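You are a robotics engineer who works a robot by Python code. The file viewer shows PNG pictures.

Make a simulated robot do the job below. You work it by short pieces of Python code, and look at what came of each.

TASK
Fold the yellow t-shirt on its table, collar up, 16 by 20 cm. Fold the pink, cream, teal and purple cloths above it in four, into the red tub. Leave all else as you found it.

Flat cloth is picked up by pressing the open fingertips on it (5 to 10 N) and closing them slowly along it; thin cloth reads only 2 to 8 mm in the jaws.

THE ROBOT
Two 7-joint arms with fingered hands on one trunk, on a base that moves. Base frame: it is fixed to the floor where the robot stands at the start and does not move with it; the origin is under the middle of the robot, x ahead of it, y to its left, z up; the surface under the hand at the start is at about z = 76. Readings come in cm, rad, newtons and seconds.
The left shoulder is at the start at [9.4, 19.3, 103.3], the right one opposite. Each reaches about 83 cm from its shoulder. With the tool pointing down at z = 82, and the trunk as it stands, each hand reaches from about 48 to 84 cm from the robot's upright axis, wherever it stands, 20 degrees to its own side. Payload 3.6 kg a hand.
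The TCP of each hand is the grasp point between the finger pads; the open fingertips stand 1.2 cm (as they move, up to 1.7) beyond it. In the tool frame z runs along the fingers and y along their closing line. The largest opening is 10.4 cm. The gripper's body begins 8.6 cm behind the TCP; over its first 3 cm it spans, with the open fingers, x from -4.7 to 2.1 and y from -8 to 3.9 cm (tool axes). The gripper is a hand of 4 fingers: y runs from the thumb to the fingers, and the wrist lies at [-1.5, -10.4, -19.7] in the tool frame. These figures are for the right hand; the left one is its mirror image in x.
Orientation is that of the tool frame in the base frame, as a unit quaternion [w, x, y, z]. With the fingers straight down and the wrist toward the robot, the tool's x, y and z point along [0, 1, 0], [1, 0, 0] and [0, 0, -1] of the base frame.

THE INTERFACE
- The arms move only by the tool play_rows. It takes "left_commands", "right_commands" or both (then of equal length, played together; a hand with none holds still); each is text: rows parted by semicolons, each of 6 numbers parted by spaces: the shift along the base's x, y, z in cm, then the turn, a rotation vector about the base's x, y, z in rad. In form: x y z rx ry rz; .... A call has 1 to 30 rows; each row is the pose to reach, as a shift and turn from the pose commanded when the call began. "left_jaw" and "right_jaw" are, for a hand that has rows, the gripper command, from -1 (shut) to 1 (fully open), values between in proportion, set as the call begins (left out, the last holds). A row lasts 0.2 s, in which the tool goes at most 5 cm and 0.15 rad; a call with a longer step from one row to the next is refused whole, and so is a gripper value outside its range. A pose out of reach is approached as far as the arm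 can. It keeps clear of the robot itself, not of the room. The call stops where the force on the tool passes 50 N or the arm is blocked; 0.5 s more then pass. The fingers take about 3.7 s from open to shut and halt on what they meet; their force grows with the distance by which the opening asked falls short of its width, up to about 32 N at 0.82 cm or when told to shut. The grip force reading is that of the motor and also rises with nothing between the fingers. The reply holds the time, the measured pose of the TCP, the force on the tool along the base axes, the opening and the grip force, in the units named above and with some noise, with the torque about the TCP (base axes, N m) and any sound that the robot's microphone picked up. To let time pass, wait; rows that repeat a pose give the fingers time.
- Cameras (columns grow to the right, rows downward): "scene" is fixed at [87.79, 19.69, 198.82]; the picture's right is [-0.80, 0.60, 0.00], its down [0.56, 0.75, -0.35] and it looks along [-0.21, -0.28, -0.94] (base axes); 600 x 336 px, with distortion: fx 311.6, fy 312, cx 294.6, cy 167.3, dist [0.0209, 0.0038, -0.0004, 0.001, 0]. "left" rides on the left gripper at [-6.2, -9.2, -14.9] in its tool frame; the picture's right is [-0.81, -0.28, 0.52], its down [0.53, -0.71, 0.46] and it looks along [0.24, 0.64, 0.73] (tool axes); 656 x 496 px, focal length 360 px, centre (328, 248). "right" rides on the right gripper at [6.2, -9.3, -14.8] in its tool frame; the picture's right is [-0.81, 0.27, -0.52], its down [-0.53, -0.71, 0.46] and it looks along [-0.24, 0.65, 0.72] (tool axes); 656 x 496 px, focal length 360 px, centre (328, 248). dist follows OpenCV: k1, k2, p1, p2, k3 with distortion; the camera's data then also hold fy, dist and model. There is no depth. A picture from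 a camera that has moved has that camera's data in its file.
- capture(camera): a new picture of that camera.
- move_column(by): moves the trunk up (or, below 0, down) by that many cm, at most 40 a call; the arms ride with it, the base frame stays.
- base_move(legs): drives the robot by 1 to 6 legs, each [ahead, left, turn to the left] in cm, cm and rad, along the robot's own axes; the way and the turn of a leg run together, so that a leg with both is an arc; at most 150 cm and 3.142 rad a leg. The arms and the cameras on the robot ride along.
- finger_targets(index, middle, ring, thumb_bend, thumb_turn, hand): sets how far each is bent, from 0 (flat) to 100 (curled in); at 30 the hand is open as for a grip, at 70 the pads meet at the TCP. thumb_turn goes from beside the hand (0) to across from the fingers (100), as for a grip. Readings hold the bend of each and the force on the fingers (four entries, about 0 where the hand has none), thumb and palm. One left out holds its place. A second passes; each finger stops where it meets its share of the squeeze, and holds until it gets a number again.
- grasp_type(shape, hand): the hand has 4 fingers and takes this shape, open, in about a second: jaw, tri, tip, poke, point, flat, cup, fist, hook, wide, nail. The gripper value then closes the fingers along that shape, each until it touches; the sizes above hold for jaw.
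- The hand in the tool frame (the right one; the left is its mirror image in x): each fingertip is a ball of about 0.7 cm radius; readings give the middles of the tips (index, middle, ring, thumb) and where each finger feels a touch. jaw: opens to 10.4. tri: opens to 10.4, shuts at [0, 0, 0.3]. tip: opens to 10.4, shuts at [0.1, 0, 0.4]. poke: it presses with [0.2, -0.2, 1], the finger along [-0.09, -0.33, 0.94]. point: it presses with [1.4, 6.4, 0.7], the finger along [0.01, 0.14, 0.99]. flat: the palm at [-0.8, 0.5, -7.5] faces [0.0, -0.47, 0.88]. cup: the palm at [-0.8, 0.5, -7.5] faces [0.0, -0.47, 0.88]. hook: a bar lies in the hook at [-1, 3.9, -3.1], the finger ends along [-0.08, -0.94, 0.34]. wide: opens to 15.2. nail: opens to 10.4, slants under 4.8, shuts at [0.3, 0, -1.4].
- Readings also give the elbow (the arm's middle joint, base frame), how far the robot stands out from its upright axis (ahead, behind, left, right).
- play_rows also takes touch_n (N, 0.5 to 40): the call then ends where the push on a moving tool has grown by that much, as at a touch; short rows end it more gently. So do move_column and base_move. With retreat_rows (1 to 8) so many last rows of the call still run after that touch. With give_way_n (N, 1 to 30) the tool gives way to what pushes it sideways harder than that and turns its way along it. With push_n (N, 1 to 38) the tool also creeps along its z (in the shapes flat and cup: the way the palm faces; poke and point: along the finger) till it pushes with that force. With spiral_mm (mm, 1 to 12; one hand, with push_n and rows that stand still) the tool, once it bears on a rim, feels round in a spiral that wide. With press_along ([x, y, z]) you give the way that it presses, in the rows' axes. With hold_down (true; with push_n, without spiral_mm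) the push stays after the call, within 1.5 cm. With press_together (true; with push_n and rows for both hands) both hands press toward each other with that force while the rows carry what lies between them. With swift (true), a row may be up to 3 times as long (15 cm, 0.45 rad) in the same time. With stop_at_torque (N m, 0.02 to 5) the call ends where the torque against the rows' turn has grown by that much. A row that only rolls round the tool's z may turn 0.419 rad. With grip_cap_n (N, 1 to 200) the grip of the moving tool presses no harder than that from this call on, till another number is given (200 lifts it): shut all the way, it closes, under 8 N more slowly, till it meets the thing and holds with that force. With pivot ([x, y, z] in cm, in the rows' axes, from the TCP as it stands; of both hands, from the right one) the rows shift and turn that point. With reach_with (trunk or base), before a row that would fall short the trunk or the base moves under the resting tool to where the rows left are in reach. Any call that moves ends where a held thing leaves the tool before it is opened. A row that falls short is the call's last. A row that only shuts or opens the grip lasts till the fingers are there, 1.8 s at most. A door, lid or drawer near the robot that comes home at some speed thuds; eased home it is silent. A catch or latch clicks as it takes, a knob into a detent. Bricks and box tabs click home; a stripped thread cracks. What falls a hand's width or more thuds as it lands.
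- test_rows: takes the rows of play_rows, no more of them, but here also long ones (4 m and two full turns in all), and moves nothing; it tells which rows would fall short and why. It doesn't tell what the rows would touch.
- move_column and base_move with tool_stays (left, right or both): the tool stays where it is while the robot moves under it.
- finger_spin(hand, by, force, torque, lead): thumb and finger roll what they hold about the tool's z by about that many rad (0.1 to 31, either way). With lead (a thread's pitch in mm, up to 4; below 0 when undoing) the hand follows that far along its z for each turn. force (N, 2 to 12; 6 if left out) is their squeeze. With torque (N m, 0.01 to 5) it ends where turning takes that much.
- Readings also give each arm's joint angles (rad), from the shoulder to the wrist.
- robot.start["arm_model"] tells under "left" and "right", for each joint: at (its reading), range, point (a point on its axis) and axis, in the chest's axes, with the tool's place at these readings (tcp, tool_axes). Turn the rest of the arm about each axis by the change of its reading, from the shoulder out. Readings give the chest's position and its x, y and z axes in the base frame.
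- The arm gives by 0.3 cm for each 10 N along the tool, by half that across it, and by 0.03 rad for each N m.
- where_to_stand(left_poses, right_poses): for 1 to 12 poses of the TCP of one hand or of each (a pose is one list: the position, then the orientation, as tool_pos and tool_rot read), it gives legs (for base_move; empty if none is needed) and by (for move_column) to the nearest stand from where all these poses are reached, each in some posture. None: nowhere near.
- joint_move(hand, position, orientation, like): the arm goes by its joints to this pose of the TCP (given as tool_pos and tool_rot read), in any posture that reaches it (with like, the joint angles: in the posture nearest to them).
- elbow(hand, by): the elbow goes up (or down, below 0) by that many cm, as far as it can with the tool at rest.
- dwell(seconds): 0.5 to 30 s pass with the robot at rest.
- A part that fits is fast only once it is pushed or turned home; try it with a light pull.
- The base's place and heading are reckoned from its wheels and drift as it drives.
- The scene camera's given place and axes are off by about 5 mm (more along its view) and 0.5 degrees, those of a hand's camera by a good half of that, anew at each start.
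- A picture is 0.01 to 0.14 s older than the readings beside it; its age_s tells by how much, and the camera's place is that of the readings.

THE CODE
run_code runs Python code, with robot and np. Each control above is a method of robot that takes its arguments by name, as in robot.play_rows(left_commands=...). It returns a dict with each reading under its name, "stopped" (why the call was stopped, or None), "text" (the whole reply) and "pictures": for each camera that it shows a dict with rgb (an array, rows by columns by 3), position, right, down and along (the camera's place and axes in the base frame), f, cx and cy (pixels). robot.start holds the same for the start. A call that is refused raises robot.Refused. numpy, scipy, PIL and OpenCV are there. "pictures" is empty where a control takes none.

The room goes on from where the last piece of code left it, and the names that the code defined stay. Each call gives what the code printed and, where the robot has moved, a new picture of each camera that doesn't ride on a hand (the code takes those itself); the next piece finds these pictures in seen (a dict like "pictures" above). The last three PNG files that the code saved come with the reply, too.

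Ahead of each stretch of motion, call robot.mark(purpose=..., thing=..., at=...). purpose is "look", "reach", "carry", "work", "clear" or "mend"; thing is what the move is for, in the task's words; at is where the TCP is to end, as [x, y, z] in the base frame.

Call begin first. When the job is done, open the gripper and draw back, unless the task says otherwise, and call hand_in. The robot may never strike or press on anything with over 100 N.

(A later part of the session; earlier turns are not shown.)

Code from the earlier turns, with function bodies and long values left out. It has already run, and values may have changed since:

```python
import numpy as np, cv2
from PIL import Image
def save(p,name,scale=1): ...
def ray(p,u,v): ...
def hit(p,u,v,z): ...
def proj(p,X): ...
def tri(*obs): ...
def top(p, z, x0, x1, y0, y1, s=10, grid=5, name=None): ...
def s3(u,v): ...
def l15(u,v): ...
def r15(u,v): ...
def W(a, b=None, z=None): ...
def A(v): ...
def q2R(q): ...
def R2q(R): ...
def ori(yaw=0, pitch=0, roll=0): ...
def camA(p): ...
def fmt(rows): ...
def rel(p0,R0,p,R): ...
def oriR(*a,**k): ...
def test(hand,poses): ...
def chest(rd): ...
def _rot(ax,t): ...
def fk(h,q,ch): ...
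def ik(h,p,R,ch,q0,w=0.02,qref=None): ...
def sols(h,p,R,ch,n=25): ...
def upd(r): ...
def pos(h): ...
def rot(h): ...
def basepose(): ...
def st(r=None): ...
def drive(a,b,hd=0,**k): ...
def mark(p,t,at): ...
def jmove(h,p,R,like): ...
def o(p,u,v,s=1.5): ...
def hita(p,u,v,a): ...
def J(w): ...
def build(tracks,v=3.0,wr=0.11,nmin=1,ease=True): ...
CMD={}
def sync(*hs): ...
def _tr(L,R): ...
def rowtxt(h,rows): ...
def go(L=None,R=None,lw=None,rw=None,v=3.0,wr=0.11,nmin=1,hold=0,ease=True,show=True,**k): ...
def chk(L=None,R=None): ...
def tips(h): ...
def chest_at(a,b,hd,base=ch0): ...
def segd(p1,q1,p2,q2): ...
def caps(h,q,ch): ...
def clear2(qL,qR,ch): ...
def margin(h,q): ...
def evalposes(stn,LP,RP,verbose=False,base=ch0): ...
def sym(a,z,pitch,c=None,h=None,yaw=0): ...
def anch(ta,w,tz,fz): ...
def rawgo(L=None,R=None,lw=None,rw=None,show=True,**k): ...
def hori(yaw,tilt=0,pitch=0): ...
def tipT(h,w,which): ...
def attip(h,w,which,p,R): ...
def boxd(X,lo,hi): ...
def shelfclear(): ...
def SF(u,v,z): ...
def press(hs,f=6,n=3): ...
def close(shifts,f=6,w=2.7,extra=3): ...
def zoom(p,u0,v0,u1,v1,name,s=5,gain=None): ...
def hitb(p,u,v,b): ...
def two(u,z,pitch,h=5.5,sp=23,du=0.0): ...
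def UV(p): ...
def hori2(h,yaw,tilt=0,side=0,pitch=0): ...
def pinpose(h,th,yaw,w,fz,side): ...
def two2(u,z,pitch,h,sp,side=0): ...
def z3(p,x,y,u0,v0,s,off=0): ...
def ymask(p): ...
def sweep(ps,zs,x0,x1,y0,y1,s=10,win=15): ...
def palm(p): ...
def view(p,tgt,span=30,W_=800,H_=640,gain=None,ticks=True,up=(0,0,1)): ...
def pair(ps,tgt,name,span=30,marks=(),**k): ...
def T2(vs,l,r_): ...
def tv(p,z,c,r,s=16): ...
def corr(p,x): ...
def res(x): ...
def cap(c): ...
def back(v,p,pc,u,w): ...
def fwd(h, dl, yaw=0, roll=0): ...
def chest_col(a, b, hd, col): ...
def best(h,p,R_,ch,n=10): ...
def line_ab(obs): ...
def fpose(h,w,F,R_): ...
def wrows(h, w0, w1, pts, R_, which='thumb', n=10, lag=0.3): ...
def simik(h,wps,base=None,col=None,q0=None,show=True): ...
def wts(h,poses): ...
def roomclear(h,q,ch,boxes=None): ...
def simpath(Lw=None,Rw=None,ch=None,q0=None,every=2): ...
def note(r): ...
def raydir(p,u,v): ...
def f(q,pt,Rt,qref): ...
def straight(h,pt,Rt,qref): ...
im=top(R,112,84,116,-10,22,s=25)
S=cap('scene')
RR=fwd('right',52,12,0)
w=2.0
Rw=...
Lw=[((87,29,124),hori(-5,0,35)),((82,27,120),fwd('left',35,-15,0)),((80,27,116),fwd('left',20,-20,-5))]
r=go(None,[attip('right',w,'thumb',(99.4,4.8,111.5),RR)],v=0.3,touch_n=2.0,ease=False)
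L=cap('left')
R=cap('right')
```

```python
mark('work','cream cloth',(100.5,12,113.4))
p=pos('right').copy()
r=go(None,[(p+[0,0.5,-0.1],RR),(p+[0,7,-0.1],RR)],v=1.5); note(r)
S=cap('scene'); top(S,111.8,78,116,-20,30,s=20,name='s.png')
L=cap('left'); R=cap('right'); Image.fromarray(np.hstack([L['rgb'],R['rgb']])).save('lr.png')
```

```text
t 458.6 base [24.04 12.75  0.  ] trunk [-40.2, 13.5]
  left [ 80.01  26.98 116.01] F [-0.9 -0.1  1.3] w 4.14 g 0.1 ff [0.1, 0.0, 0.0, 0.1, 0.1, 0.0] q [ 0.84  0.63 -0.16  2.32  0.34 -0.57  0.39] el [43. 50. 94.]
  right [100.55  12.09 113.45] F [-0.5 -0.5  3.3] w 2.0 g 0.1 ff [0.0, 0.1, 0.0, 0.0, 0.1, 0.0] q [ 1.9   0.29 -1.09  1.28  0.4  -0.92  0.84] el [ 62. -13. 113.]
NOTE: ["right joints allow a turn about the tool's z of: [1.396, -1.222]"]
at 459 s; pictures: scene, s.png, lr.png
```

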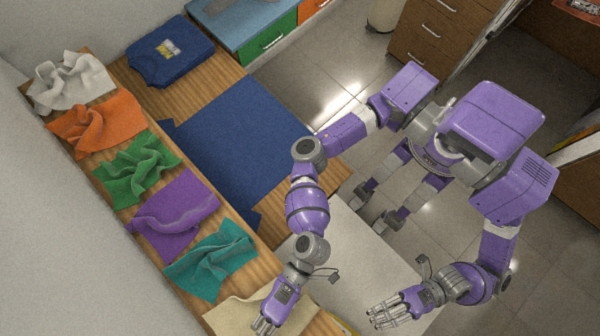

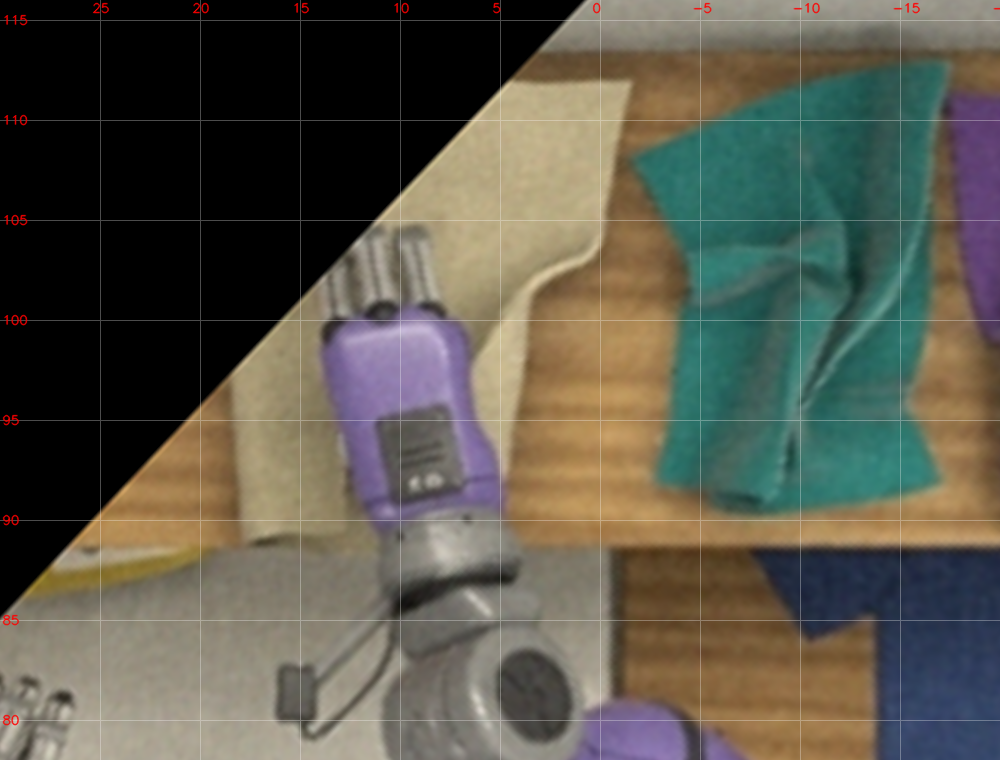

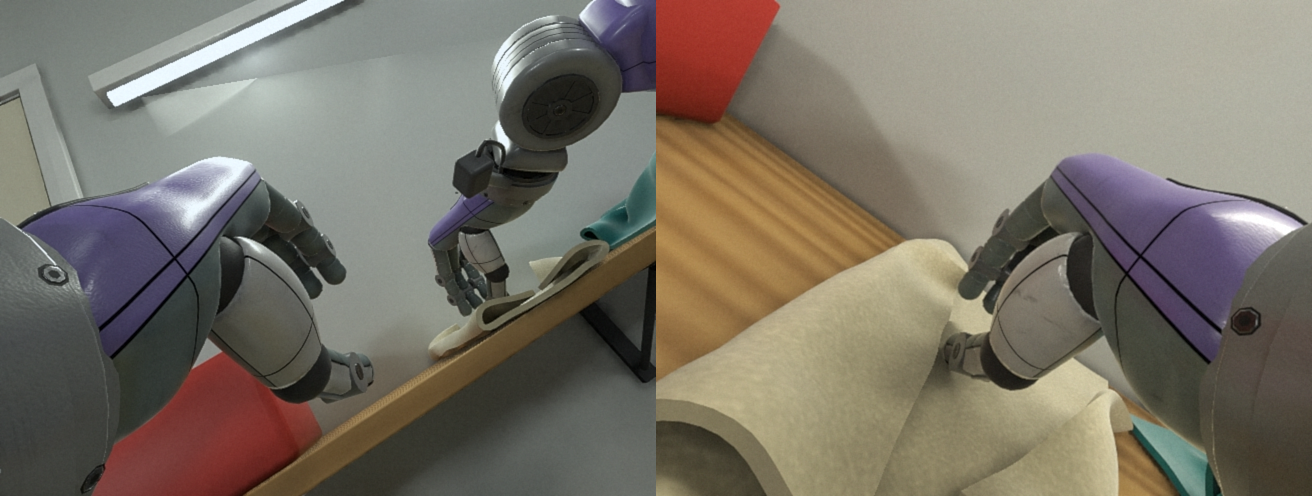

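```python
w=4.2
RL=fwd('left',12,-20,-12); RR2=fwd('right',12,20,-12)
def ipose(h,w,p,R_): return attip(h,w,'idx',p,R_)
Rw=[(pos('right')+[-2,-1,3.5],RR),((88,7.5,117),fwd('right',35,17,-5)),ipose('right',w,(84.5,7.5,115),RR2)]
Lw=[((81,24,115),fwd('left',18,-20,-6)),((82.5,19.5,113.5),fwd('left',15,-20,-9)),ipose('left',w,(84.5,16.5,115),RL)]
qq=simpath(Lw,Rw,every=3); r=chk(Lw,Rw)
```

```text
left [ 80.  26. 116.] [ 0.85  0.59 -0.18  2.3   0.3  -0.56  0.37] 0.0 0.0 (7.4, 'shelf', 3)
left [ 82.  21. 114.] [ 0.87  0.42 -0.3   2.22  0.14 -0.48  0.29] 0.0 0.0 (5.2, 'shelf', 3)
left [ 83.  19. 113.] [ 0.88  0.36 -0.36  2.13  0.08 -0.37  0.25] 0.0 0.0 (3.7, 'shelf', 3)
left [ 84.  18. 113.] [ 0.89  0.36 -0.38  2.08  0.06 -0.3   0.23] 0.0 0.0 (2.7, 'shelf', 3)
right [100.  12. 115.] [ 1.92  0.31 -1.08  1.31  0.42 -0.95  0.83] 0.0 0.0 (2.1, 'shelf', 3)
right [ 92.   9. 117.] [ 1.78  0.58 -1.01  1.83  0.29 -0.98  0.93] 0.0 0.0 (4.0, 'shelf', 3)
right [ 86.   7. 116.] [ 1.46  0.76 -0.9   2.13 -0.14 -0.75  1.07] 0.0 0.0 (3.8, 'shelf', 3)
right [ 84.   6. 113.] [ 1.06  0.67 -0.66  2.08 -0.69 -0.39  1.24] 0.0 0.0 (2.7, 'shelf', 3)
every row is in reach
at 459 s; pictures: scene
```

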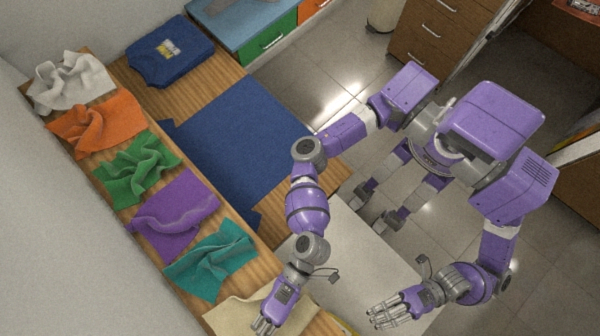

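```python
mark('reach','cream cloth',(91,11,110))
r=go(Lw,Rw,rw=w,v=3); note(r)
S=cap('scene'); top(S,111.8,80,116,-8,28,s=22,name='s.png')
L=cap('left'); R=cap('right'); V=pair([L,R],(89,11.5,111.5),'p.png',span=24,W_=800,H_=560)
print(tips('left').round(1)); print(tips('right').round(1))
```

```text
t 461.4 base [24.04 12.75  0.  ] trunk [-40.2, 13.5]
  left [ 84.11  17.85 112.56] F [-0.3 -0.4  1.4] w 4.14 g 0.0 ff [0.1, 0.1, 0.0, 0.0, 0.0, 0.0] q [ 0.89  0.36 -0.38  2.08  0.07 -0.3   0.23] el [45. 42. 91.]
  right [ 84.07   6.15 112.49] F [0.3 1.6 1.2] w 4.03 g 0.1 ff [0.0, 0.1, 0.0, 0.0, 0.0, 0.0] q [ 1.1   0.71 -0.72  2.08 -0.76 -0.43  1.35] el [ 47. -25.  98.]
NOTE: ["left joints allow a turn about the tool's z of: [1.92, -0.698]", "right joints allow a turn about the tool's z of: [1.92, -5.061]"]
[[ 84.6  16.4 115. ]
 [ 85.2  18.  115.4]
 [ 85.5  19.6 115.9]
 [ 84.   18.5 109.7]]
[[ 84.6   7.5 114.9]
 [ 85.1   6.  115.3]
 [ 85.5   4.4 115.8]
 [ 84.    5.6 109.6]]
at 461 s; pictures: scene, s.png, p.png
```

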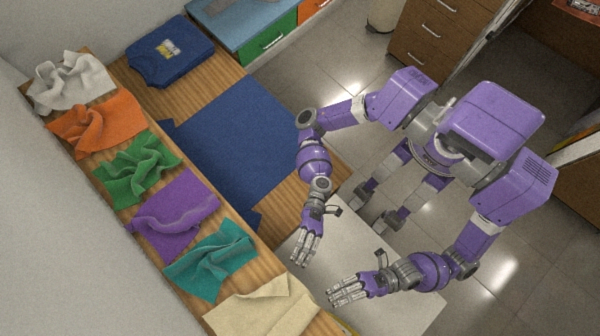

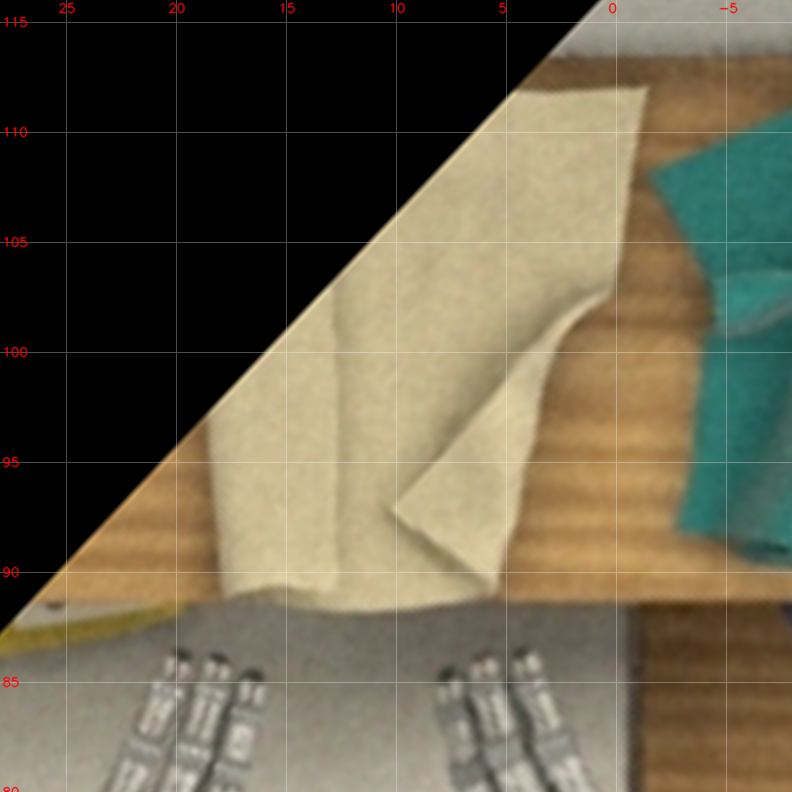

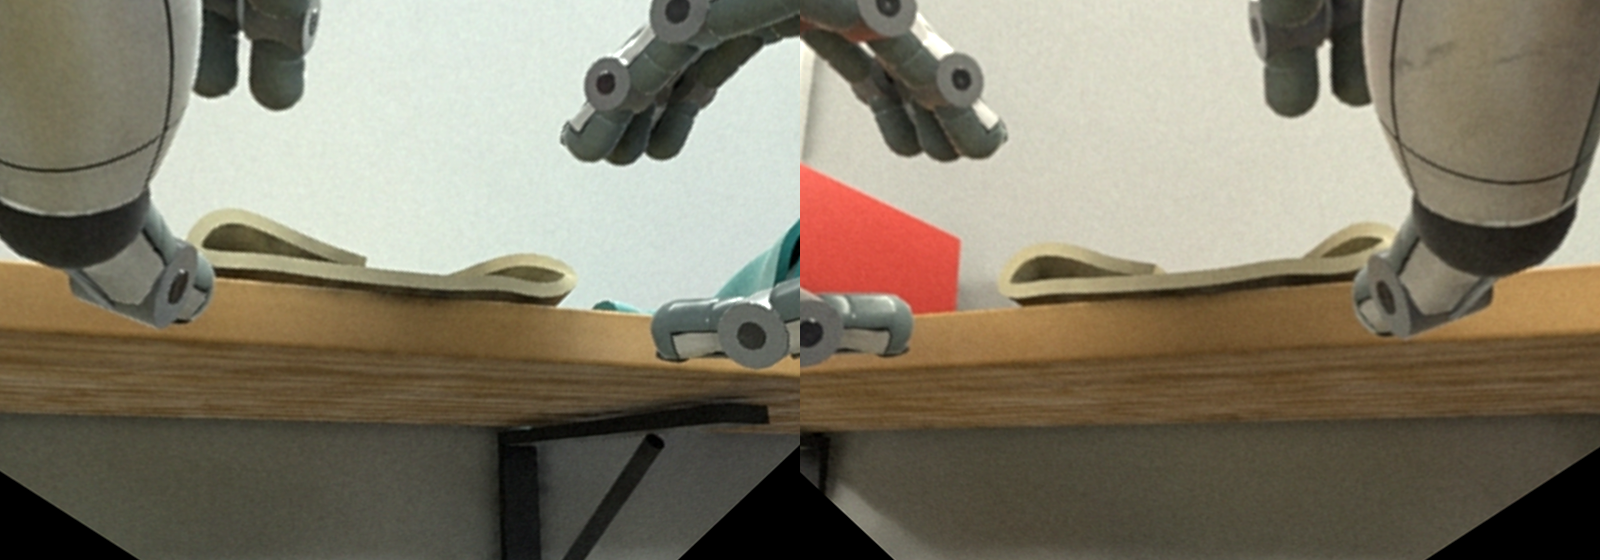

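```python
print(T2(V,(364,260),(1150,265)))
w=4.8
Lw=[ipose('left',w,p,RL) for p in [(87,14.5,113.4),(91.0,13.9,113.2),(91.4,14.1,112.7)]]
Rw=[ipose('right',w,p,RR2) for p in [(87,8.3,113.5),(91.8,8.7,113.4),(92.2,8.4,112.7)]]
Lw2=[ipose('left',w,p,RL) for p in [(91.4,17.5,112.65),(91.4,20.5,112.55),(91.4,22.2,112.4)]]
Rw2=[ipose('right',w,p,RR2) for p in [(91.9,5.2,112.65),(91.5,2.4,112.55),(91.3,0.8,112.4)]]
qq=simpath(Lw+Lw2,Rw+Rw2,every=4); r=chk(Lw+Lw2,Rw+Rw2)
if 'every row' in r['text']:
    r=go(Lw,Rw,lw=w,rw=w,v=1.5,show=False); note(r)
    mark('work','cream cloth',(91,23,110))
    r=go(Lw2,Rw2,v=1.0); note(r)
    S=cap('scene'); top(S,111.8,80,116,-8,28,s=22,name='s.png')
    L=cap('left'); R=cap('right'); V=pair([L,R],(89,11.5,111.5),'p.png',span=32,W_=800,H_=500)
```

```text
(array([ 88.3,  12.9, 111.9]), [0.04, 0.04])
left [ 85.  17. 112.] [ 0.89  0.32 -0.39  2.03  0.04 -0.27  0.22] 0.0 0.0 (1.6, 'shelf', 3)
left [ 91.  20. 110.] [ 1.02  0.38 -0.42  1.76  0.1  -0.08  0.26] 0.0 0.0 (-3.0, 'shelf', 3)
left [ 91.  24. 110.] [ 1.01  0.49 -0.41  1.76  0.15 -0.02  0.3 ] 0.0 0.0 (-3.0, 'shelf', 3)
right [ 85.   6. 112.] [ 1.09  0.68 -0.71  2.04 -0.8  -0.4   1.36] 0.0 0.0 (1.7, 'shelf', 3)
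right [ 91.   3. 110.] [ 1.06  0.51 -0.49  1.75 -0.96 -0.07  1.44] 0.0 0.0 (-3.0, 'shelf', 3)
right [ 91.  -1. 110.] [ 0.99  0.54 -0.38  1.75 -0.95  0.02  1.45] 0.0 0.0 (-3.0, 'shelf', 3)
every row is in reach
NOTE: ["left joints allow a turn about the tool's z of: [5.061, -0.524]", "right joints allow a turn about the tool's z of: [1.745, -4.887]"]
t 466.1 base [24.04 12.75  0.  ] trunk [-40.2, 13.5]
  left [ 90.92  23.72 109.69] F [-0.5 -0.7  1.4] w 4.7 g 0.1 ff [0.1, 0.1, 0.1, 0.0, 0.0, 0.0] q [ 1.01  0.5  -0.41  1.76  0.17 -0.02  0.3 ] el [48. 46. 94.]
  right [ 90.87  -0.71 109.63] F [0.2 1.4 1.4] w 4.5 g 0.0 ff [0.0, 0.1, 0.0, 0.0, 0.0, 0.0] q [ 0.99  0.54 -0.38  1.75 -0.96  0.02  1.46] el [ 47. -22.  94.]
NOTE: ["left joints allow a turn about the tool's z of: [4.712, -0.873]", "right joints allow a turn about the tool's z of: [3.665, -4.712]"]
at 466 s; pictures: scene, s.png, p.png
```

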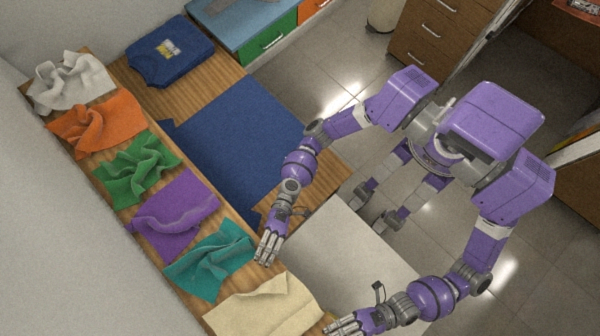

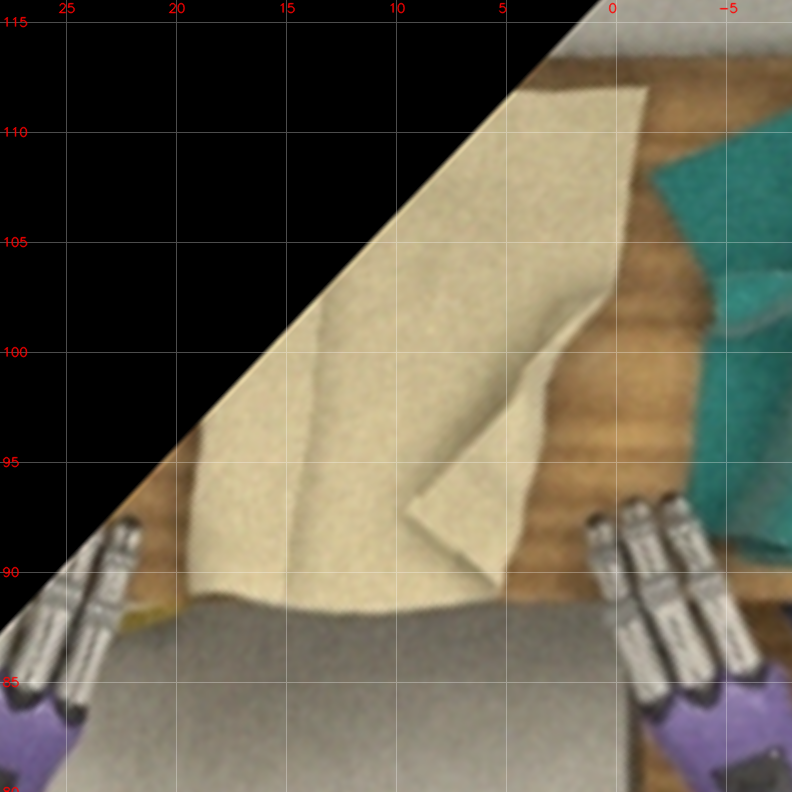

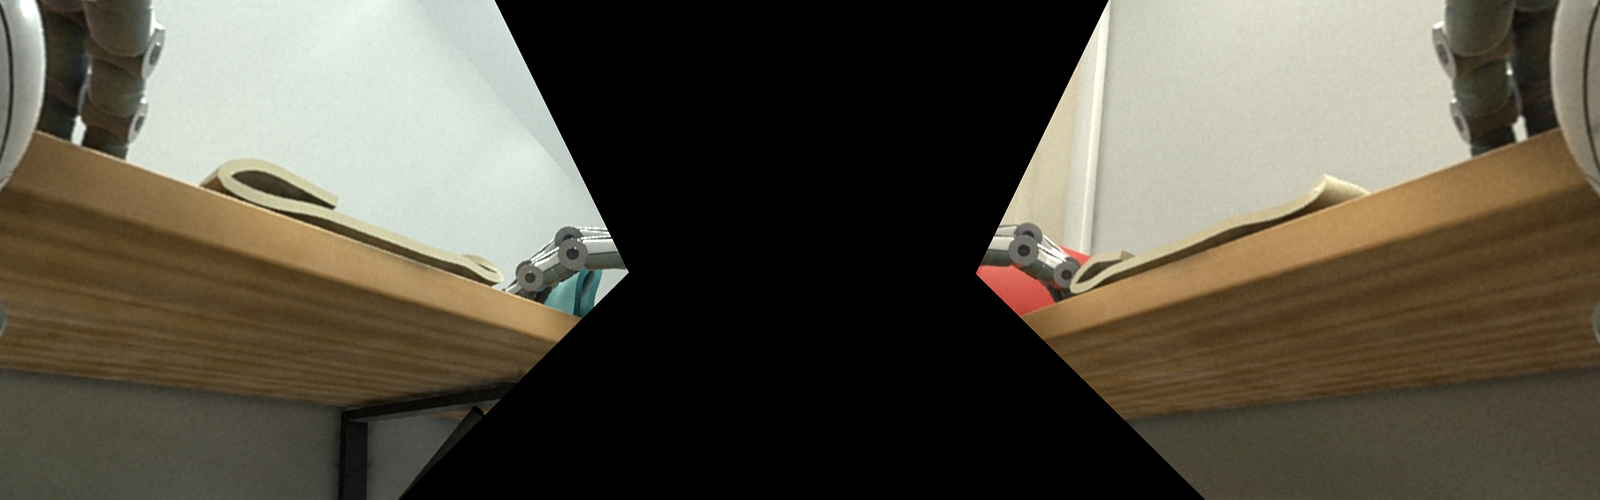

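```python
RL=fwd('left',16,-18,-14); RR2=fwd('right',16,18,-14)
mark('mend','cream cloth',(91,15.6,110))
Lw=[ipose('left',w,p,RL) for p in [(91.2,21,113.7),(91.0,17,113.7),(91.0,15.6,112.9)]]
Rw=[ipose('right',w,p,RR2) for p in [(91.4,2.2,113.7),(92.1,7,113.7),(92.3,8.4,112.9)]]
print([round((p+A(R_.apply(tipT('left',w,'thumb'))))[2],1) for p,R_ in Lw])
r=chk(Lw,Rw)
if 'every row' in r['text']:
    r=go(Lw,Rw,v=2,show=False); note(r)
    r=go([ipose('left',w,(91,15.6,111.5),RL)],[ipose('right',w,(92.3,8.4,111.5),RR2)],v=0.2,touch_n=1.5,ease=False,show=False); st(r)
    print(tips('left').round(2)); print(tips('right').round(2))
    L=cap('left'); R=cap('right'); V=pair([L,R],(89,12,111.5),'p.png',span=20,W_=800,H_=500)
```

```text
[np.float64(108.0), np.float64(108.0), np.float64(107.2)]
every row is in reach
NOTE: ["left joints allow a turn about the tool's z of: [5.061, -0.698]", "right joints allow a turn about the tool's z of: [3.665, -5.061]"]
t: 469.8
left_tool_pos: [87.58, 27.88, 109.54]
left_tool_rot: [0.417, 0.675, 0.426, 0.435]
left_wrist_force: [0.0, -0.9, 2.2]
left_torque: [0.0, 0.09, 0.12]
left_width: 4.85
left_grip_force: 0.1
left_shape: jaw
left_bend: [51.0, 51.0, 52.0, 51.0, 100.0]
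left_finger forces: [0.1, 0.0, 0.0, 0.0, 0.0, 0.0]
left_fingertips: [[-0.6, 3.17, 0.42], [1.09, 3.09, 0.39], [2.78, 3.16, 0.09], [0.01, -3.22, 0.33]]
left_joint angles: [1.026, 0.335, -0.454, 1.82, 0.056, -0.232, 0.237]
left_elbow: [43.6, 46.6, 92.5]
right_tool_pos: [90.17, 17.7, 109.53]
right_tool_rot: [0.384, 0.345, 0.719, 0.466]
right_wrist_
STOPPED: stopped in row 6 (left hand): the force on the tool changed by as much as was asked; the commanded pose now lies on the row's line, as far along as the tool got
t 469.8 base [24.04 12.75  0.  ] trunk [-40.2, 13.4]
  left [ 90.29  17.2  109.54] F [-0.1 -0.9  2.2] w 4.85 g 0.1 ff [0.1, 0.0, 0.0, 0.0, 0.0, 0.0] q [ 1.03  0.34 -0.45  1.82  0.06 -0.23  0.24] el [49. 41. 92.]
  right [ 91.64   6.78 109.53] F [0.9 1.2 2.3] w 4.75 g 0.1 ff [0.0, 0.0, 0.1, 0.0, 0.1, 0.1] q [ 1.27  0.62 -0.85  1.77 -0.88 -0.36  1.5 ] el [ 52. -23.  99.]
[[ 91.01  15.54 112.24]
 [ 91.59  17.09 112.57]
 [ 91.95  18.68 113.11]
 [ 90.03  18.11 106.45]]
[[ 92.31   8.38 112.28]
 [ 92.97   6.86 112.7 ]
 [ 93.2    5.2  113.13]
 [ 91.38   5.87 106.56]]
at 470 s; pictures: scene, p.png
```

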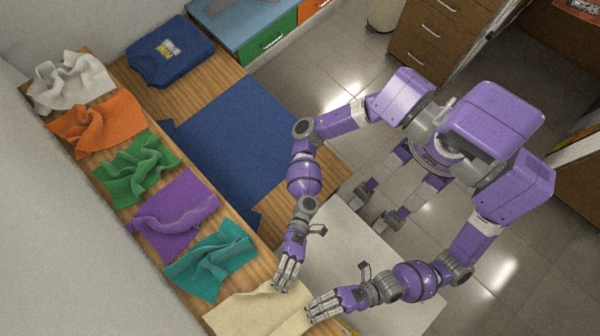

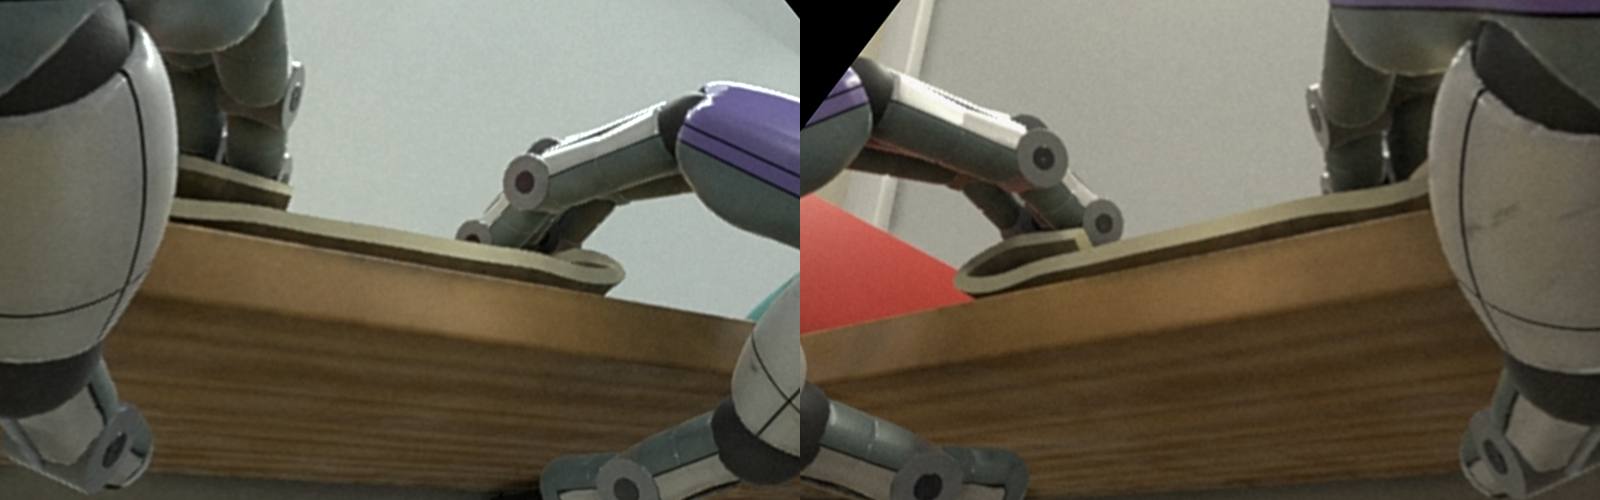

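```python
mark('work','cream cloth',(90.5,24,109.5))
sync()
pl=pos('left').copy(); pr=pos('right').copy()
RLe=fwd('left',16,-12,-14); RRe=fwd('right',16,12,-14)
Lw=[ipose('left',4.8,(91,19.3,112.22),fwd('left',16,-15,-14)),ipose('left',4.8,(91,22.8,112.15),RLe)]
Rw=[ipose('right',4.8,(91.9,4.6,112.24),fwd('right',16,15,-14)),ipose('right',4.8,(91.2,0.8,112.15),RRe)]
r=go(Lw,Rw,v=1.0); note(r)
S=cap('scene'); top(S,111.8,80,116,-8,28,s=22,name='s.png')
L=cap('left'); R=cap('right'); V=pair([L,R],(89,11.5,111.5),'p.png',span=32,W_=800,H_=500)
```

```text
t 472.2 base [24.04 12.75  0.  ] trunk [-40.2, 13.4]
  left [ 90.24  24.34 109.52] F [-0.5 -1.4  2.1] w 4.73 g 0.1 ff [0.0, 0.0, 0.1, 0.0, 0.1, 0.0] q [ 0.95  0.42 -0.34  1.88  0.05 -0.25  0.25] el [47. 44. 92.]
  right [ 90.36  -0.74 109.52] F [0.5 1.1 0.9] w 4.67 g 0.1 ff [0.0, 0.1, 0.0, 0.1, 0.0, 0.0] q [ 1.2   0.79 -0.78  1.87 -0.85 -0.41  1.53] el [ 48. -27. 100.]
NOTE: ["left joints allow a turn about the tool's z of: [5.061, -0.698]", "right joints allow a turn about the tool's z of: [3.665, -4.887]"]
at 472 s; pictures: scene, s.png, p.png
```

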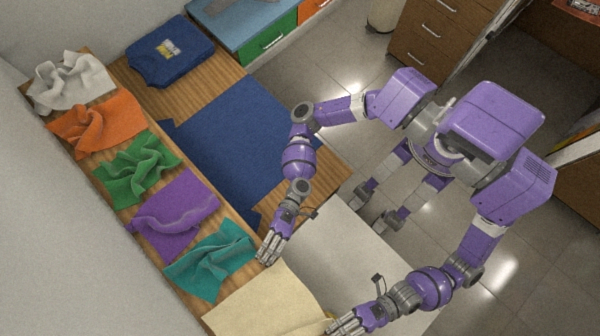

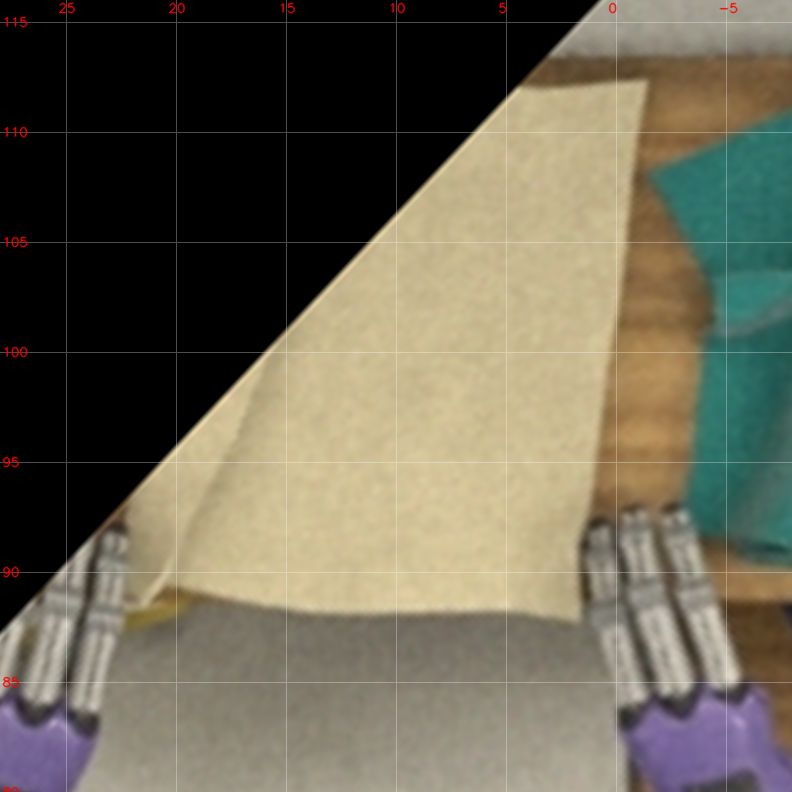

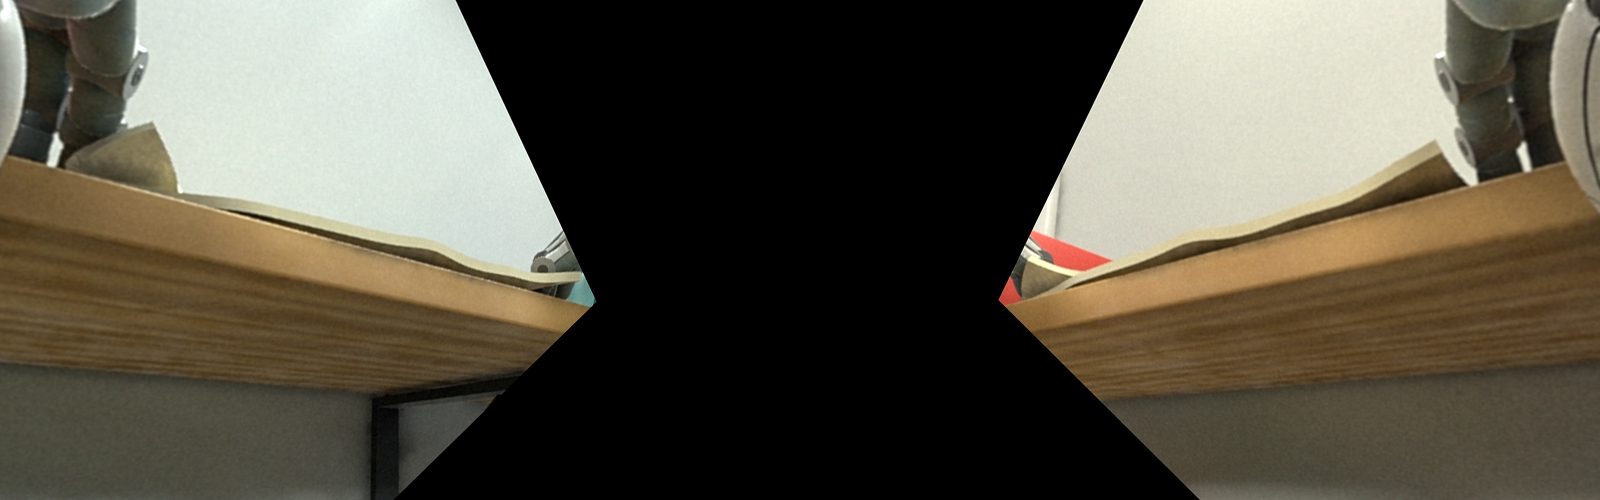

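```python
RR=fwd('right',12,8,0)
Rw=[ipose('right',4.8,(91,1.2,113.3),fwd('right',15,11,-10)),ipose('right',4.8,(90.2,3.8,113.2),RR),ipose('right',4.8,(90.0,3.9,112.4),RR)]
r=go(None,Rw,v=1.5,show=False); note(r)
r=go(None,[ipose('right',4.8,(90,3.9,111.3),RR)],v=0.2,touch_n=2.0,ease=False,show=False); print(tips('right').round(2))
pr=pos('right')+[0,0,-0.08]
Lw=[ipose('left',4.8,(91,25,112.1),RLe),ipose('left',4.8,(91,27.5,112.05),RLe)]
r=go(Lw,[(pr,RR),(pr,RR)],v=1.0); note(r)
S=cap('scene'); top(S,111.8,80,116,-8,32,s=22,name='s.png')
L=cap('left'); R=cap('right'); V=pair([L,R],(89,15,111.5),'p.png',span=32,W_=800,H_=500)
```

```text
NOTE: ["right joints allow a turn about the tool's z of: [3.316, -2.094]"]
t: 475.7
left_tool_pos: [86.66, 34.95, 109.52]
left_tool_rot: [0.391, 0.651, 0.463, 0.458]
left_wrist_force: [-0.5, -0.5, 1.4]
left_torque: [0.03, 0.15, 0.07]
left_width: 4.77
left_grip_force: 0.0
left_shape: jaw
left_bend: [51.0, 52.0, 52.0, 51.0, 100.0]
left_finger forces: [0.0, 0.0, 0.1, 0.1, 0.0, 0.0]
left_fingertips: [[-0.6, 3.13, 0.44], [1.09, 3.09, 0.39], [2.78, 3.16, 0.09], [0.01, -3.22, 0.33]]
left_joint angles: [0.949, 0.414, -0.335, 1.876, 0.052, -0.25, 0.246]
left_elbow: [41.1, 48.9, 92.2]
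right_tool_pos: [87.98, 13.85, 108.98]
right_tool_rot: [0.383, 0.472, 0.618, 0.498]
right_wri
[[ 90.17   3.96 112.12]
 [ 90.2    2.25 112.05]
 [ 90.04   0.53 112.07]
 [ 88.66   3.12 105.89]]
t 477.6 base [24.04 12.75  0.  ] trunk [-40.2, 13.4]
  left [ 90.23  29.   109.48] F [ 0.  -0.7  1.1] w 4.77 g 0.0 ff [0.0, 0.1, 0.0, 0.0, 0.0, 0.0] q [ 0.94  0.55 -0.31  1.86  0.14 -0.18  0.29] el [46. 47. 94.]
  right [ 89.02   3.21 109.02] F [-0.2  1.2  5.4] w 4.66 g 0.0 ff [0.0, 0.0, 0.0, 0.0, 0.1, 0.0] q [ 1.09  0.55 -0.76  1.9  -1.01 -0.7   1.56] el [ 49. -21.  95.]
NOTE: ["left joints allow a turn about the tool's z of: [4.887, -0.873]", "right joints allow a turn about the tool's z of: [3.142, -2.094]"]
at 478 s; pictures: scene, s.png, p.png
```

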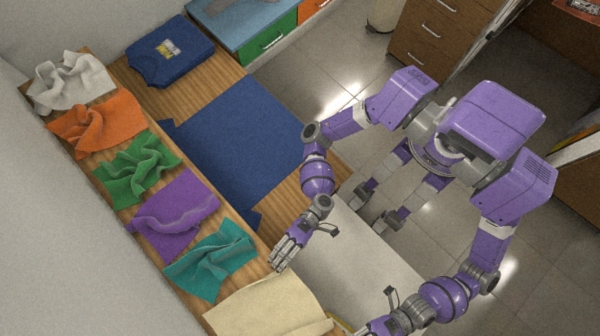

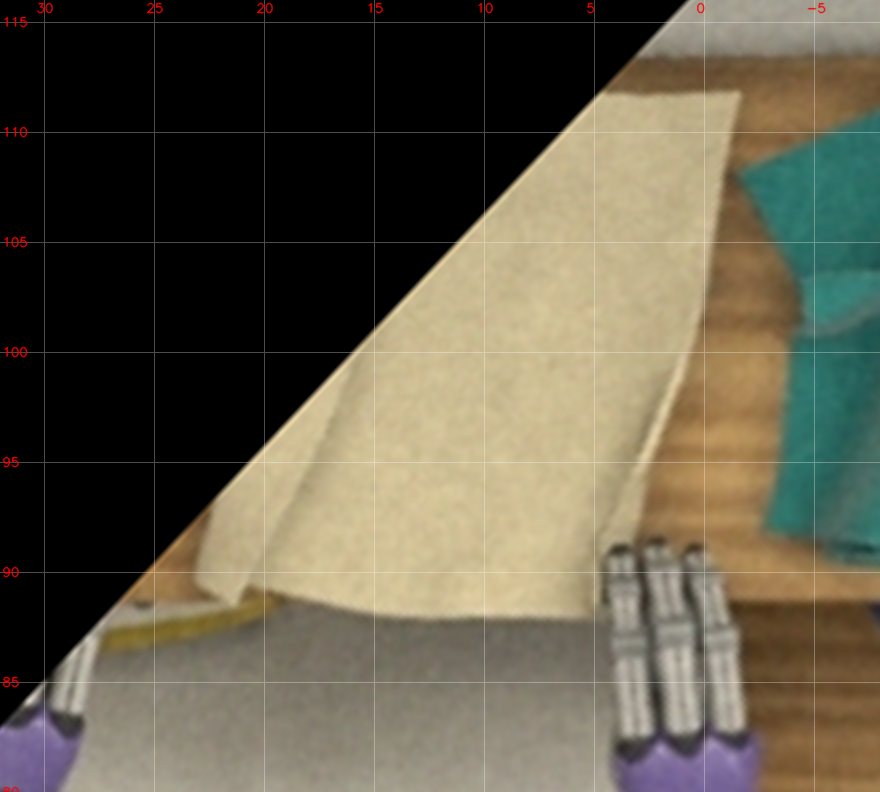

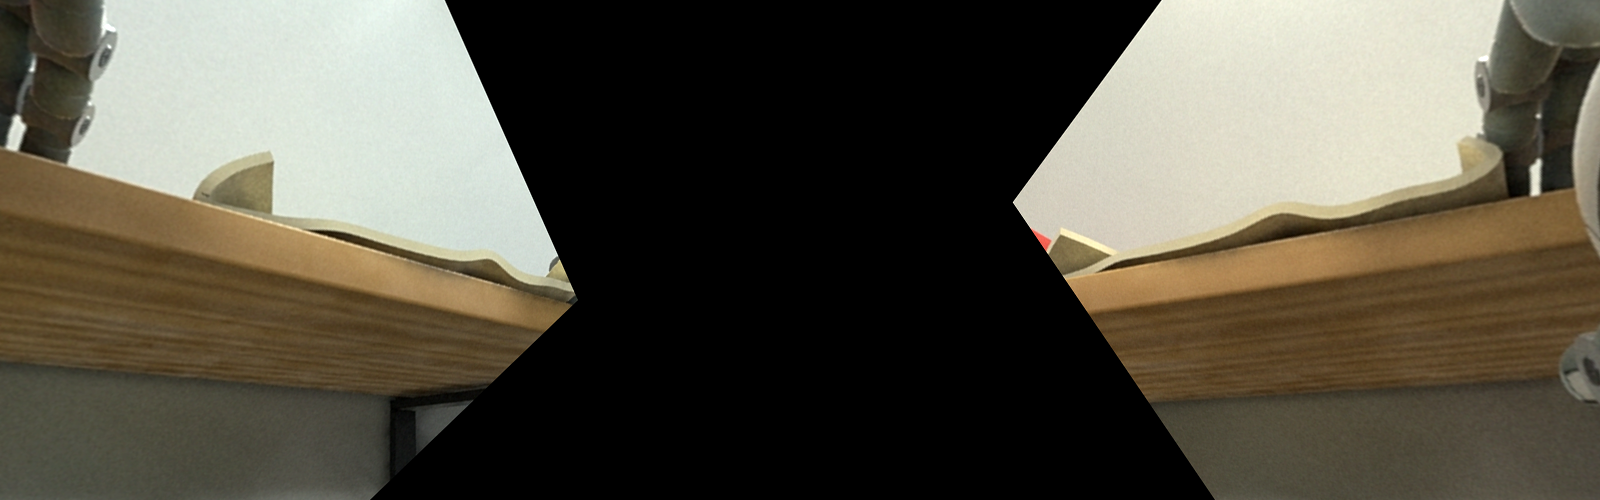

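```python
mark('mend','cream cloth',(90,24,108))
w=7.0
RL=fwd('left',12,-14,0); RR=fwd('right',12,14,0)
# lift while opening: keep the thumb low
il=tips('left')[0]; ir=tips('right')[0]
Lr=wrows('left',4.8,w,[il,il+[0,0,2.9]],CMD['left'][1],which='idx',n=5); Rr=wrows('right',4.7,w,[ir,ir+[0,0,2.9]],CMD['right'][1],which='idx',n=5)
r=rawgo(Lr,Rr,lw=w,rw=w,show=False)
Lw=[ipose('left',w,p,RL) for p in [(91.3,21,115.2),(91,15.8,114.6),(91,15.5,112.25)]]
Rw=[ipose('right',w,p,RR) for p in [(90.2,6.5,115.2),(90.2,8.9,114.6),(90.2,9.0,112.25)]]
RL=fwd('left',12,-22,0); RR=fwd('right',12,22,0)
Lw=[ipose('left',w,p,R_) for p,R_ in [((91.3,21,115.2),fwd('left',13,-17,-6)),((91,15.9,114.6),RL),((91,15.6,112.25),RL)]]
Rw=[ipose('right',w,p,R_) for p,R_ in [((90.2,6.5,115.2),fwd('right',12,15,0)),((90.2,8.9,114.6),RR),((90.2,9.0,112.25),RR)]]
r=chk(Lw,Rw)
if 'every row' in r['text']:
    r=go(Lw,Rw,v=2); note(r)
S=cap('scene'); top(S,111.8,80,116,-8,32,s=22,name='s.png')
L=cap('left'); R=cap('right'); V=pair([L,R],(89,13,111.5),'p.png',span=30,W_=800,H_=500)
print(tips('left').round(2)); print(tips('right').round(2))
```

```text
every row is in reach
t 481.6 base [24.04 12.75  0.  ] trunk [-40.2, 13.4]
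  left [ 90.14  16.62 108.3 ] F [-0.3 -0.3  1.3] w 6.98 g 0.1 ff [0.1, 0.1, 0.0, 0.0, 0.0, 0.0] q [ 0.91  0.15 -0.33  1.77  0.03 -0.11  0.26] el [47. 36. 90.]
  right [ 89.39   7.97 108.13] F [0.  1.1 1.8] w 7.15 g 0.2 ff [0.0, 0.0, 0.0, 0.1, 0.1, 0.1] q [ 1.08  0.5  -0.71  1.81 -1.1  -0.4   1.73] el [ 49. -20.  94.]
NOTE: ["left joints allow a turn about the tool's z of: [5.236, -0.524]", "right joints allow a turn about the tool's z of: [3.316, -5.061]"]
[[ 91.1   15.57 112.29]
 [ 91.71  17.2  112.32]
 [ 91.96  18.82 112.54]
 [ 89.56  16.91 104.06]]
[[ 90.4    8.97 112.17]
 [ 91.04   7.4  112.12]
 [ 91.27   5.71 112.3 ]
 [ 88.83   7.75 103.84]]
at 482 s; pictures: scene, s.png, p.png
```

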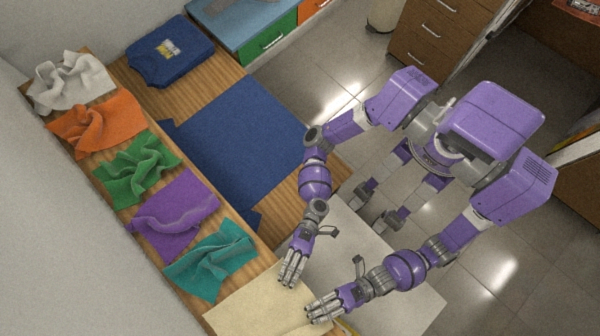

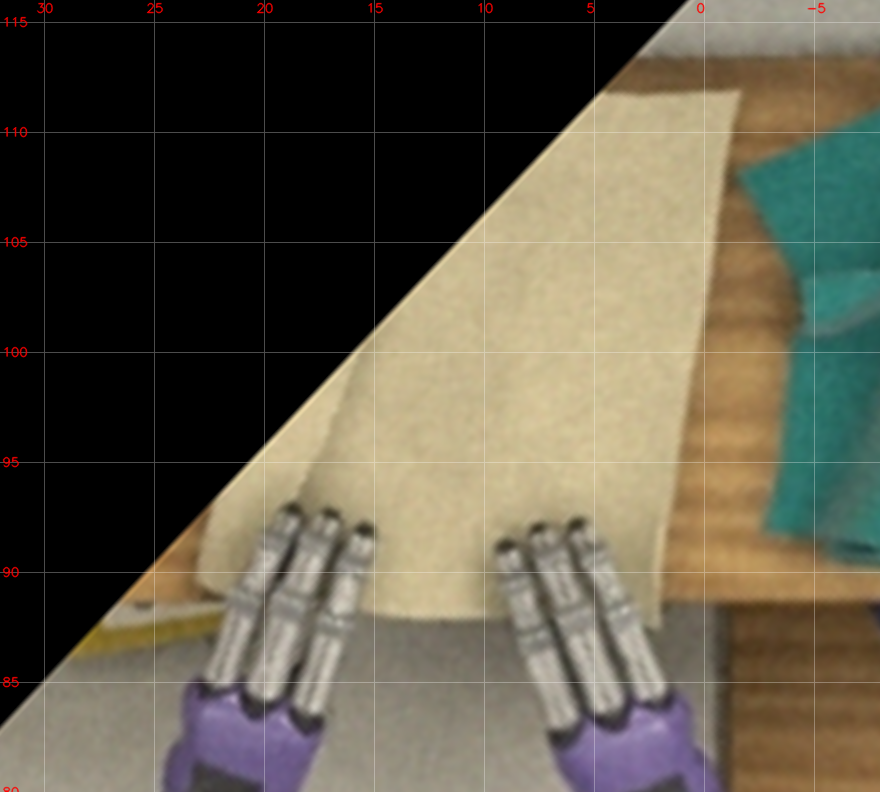

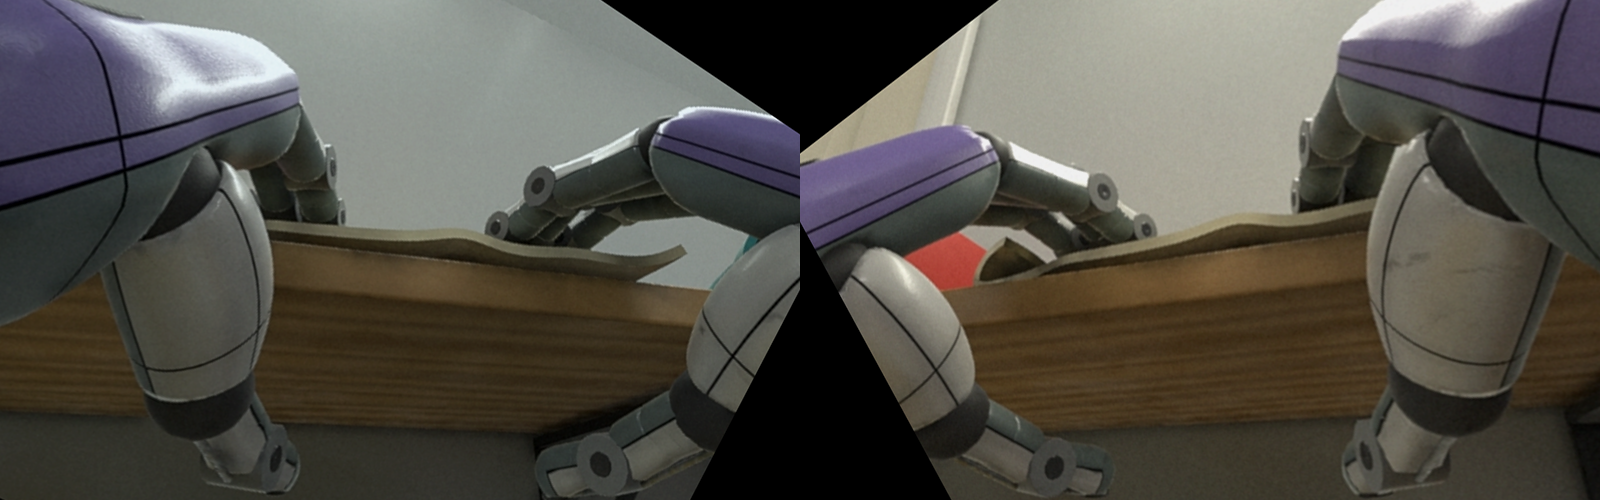

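```python
RR=fwd('right',12,10,0); RL=fwd('left',12,-10,0)
r=go(None,[ipose('right',w,(90.2,7,112.45),fwd('right',12,17,0)),ipose('right',w,(89.8,4.2,112.4),RR)],v=1.2,show=False); note(r)
r=go(None,[ipose('right',w,(89.8,4.2,111.3),RR)],v=0.2,touch_n=2.0,ease=False,show=False); print(tips('right').round(2))
pr=pos('right')+[0,0,-0.05]
Lw=[ipose('left',w,(91.3,19,112.15),fwd('left',12,-17,0)),ipose('left',w,(91.7,23.8,112.2),RL)]
r=go(Lw,[(pr,RR),(pr,RR)],v=1.0); note(r)
S=cap('scene'); top(S,111.8,80,116,-8,32,s=22,name='s.png')
L=cap('left'); R=cap('right'); V=pair([L,R],(89,14,111.5),'p.png',span=32,W_=800,H_=500)
print(tips('left').round(2))
```

```text
NOTE: ["right joints allow a turn about the tool's z of: [3.316, -2.269]"]
t: 484.5
left_tool_pos: [87.49, 27.31, 108.29]
left_tool_rot: [0.496, 0.617, 0.474, 0.385]
left_wrist_force: [-0.4, -0.8, 1.3]
left_torque: [0.02, 0.16, 0.1]
left_width: 6.98
left_grip_force: 0.1
left_shape: jaw
left_bend: [43.0, 43.0, 43.0, 44.0, 99.0]
left_finger forces: [0.1, 0.0, 0.0, 0.0, 0.0, 0.0]
left_fingertips: [[-0.6, 4.17, 0.42], [1.14, 4.19, 0.38], [2.74, 4.32, -0.03], [0.04, -4.28, 0.26]]
left_joint angles: [0.913, 0.15, -0.332, 1.773, 0.028, -0.115, 0.262]
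left_elbow: [41.9, 41.0, 89.7]
right_tool_pos: [87.75, 13.92, 107.95]
right_tool_rot: [0.373, 0.466, 0.624, 0.504]
right_wris
[[ 89.98   4.12 112.05]
 [ 90.23   2.39 112.01]
 [ 90.17   0.72 112.12]
 [ 88.19   3.22 103.66]]
t 487.1 base [24.04 12.75  0.  ] trunk [-40.2, 13.4]
  left [ 90.6   24.65 108.2 ] F [-0.5 -0.3  0.9] w 7.0 g 0.1 ff [0.0, 0.0, 0.0, 0.0, 0.0, 0.0] q [ 0.84  0.11 -0.16  1.83 -0.05 -0.16  0.21] el [45. 35. 89.]
  right [ 88.8    3.36 107.95] F [0.7 1.6 4.5] w 7.19 g 0.1 ff [0.0, 0.0, 0.0, 0.0, 0.0, 0.0] q [ 1.02  0.53 -0.7   1.89 -1.07 -0.6   1.59] el [ 47. -21.  94.]
NOTE: ["left joints allow a turn about the tool's z of: [2.269, -0.349]", "right joints allow a turn about the tool's z of: [3.316, -2.269]"]
[[ 91.77  23.81 112.18]
 [ 92.03  25.53 112.23]
 [ 91.93  27.16 112.45]
 [ 89.98  24.84 103.96]]
at 487 s; pictures: scene, s.png, p.png
```

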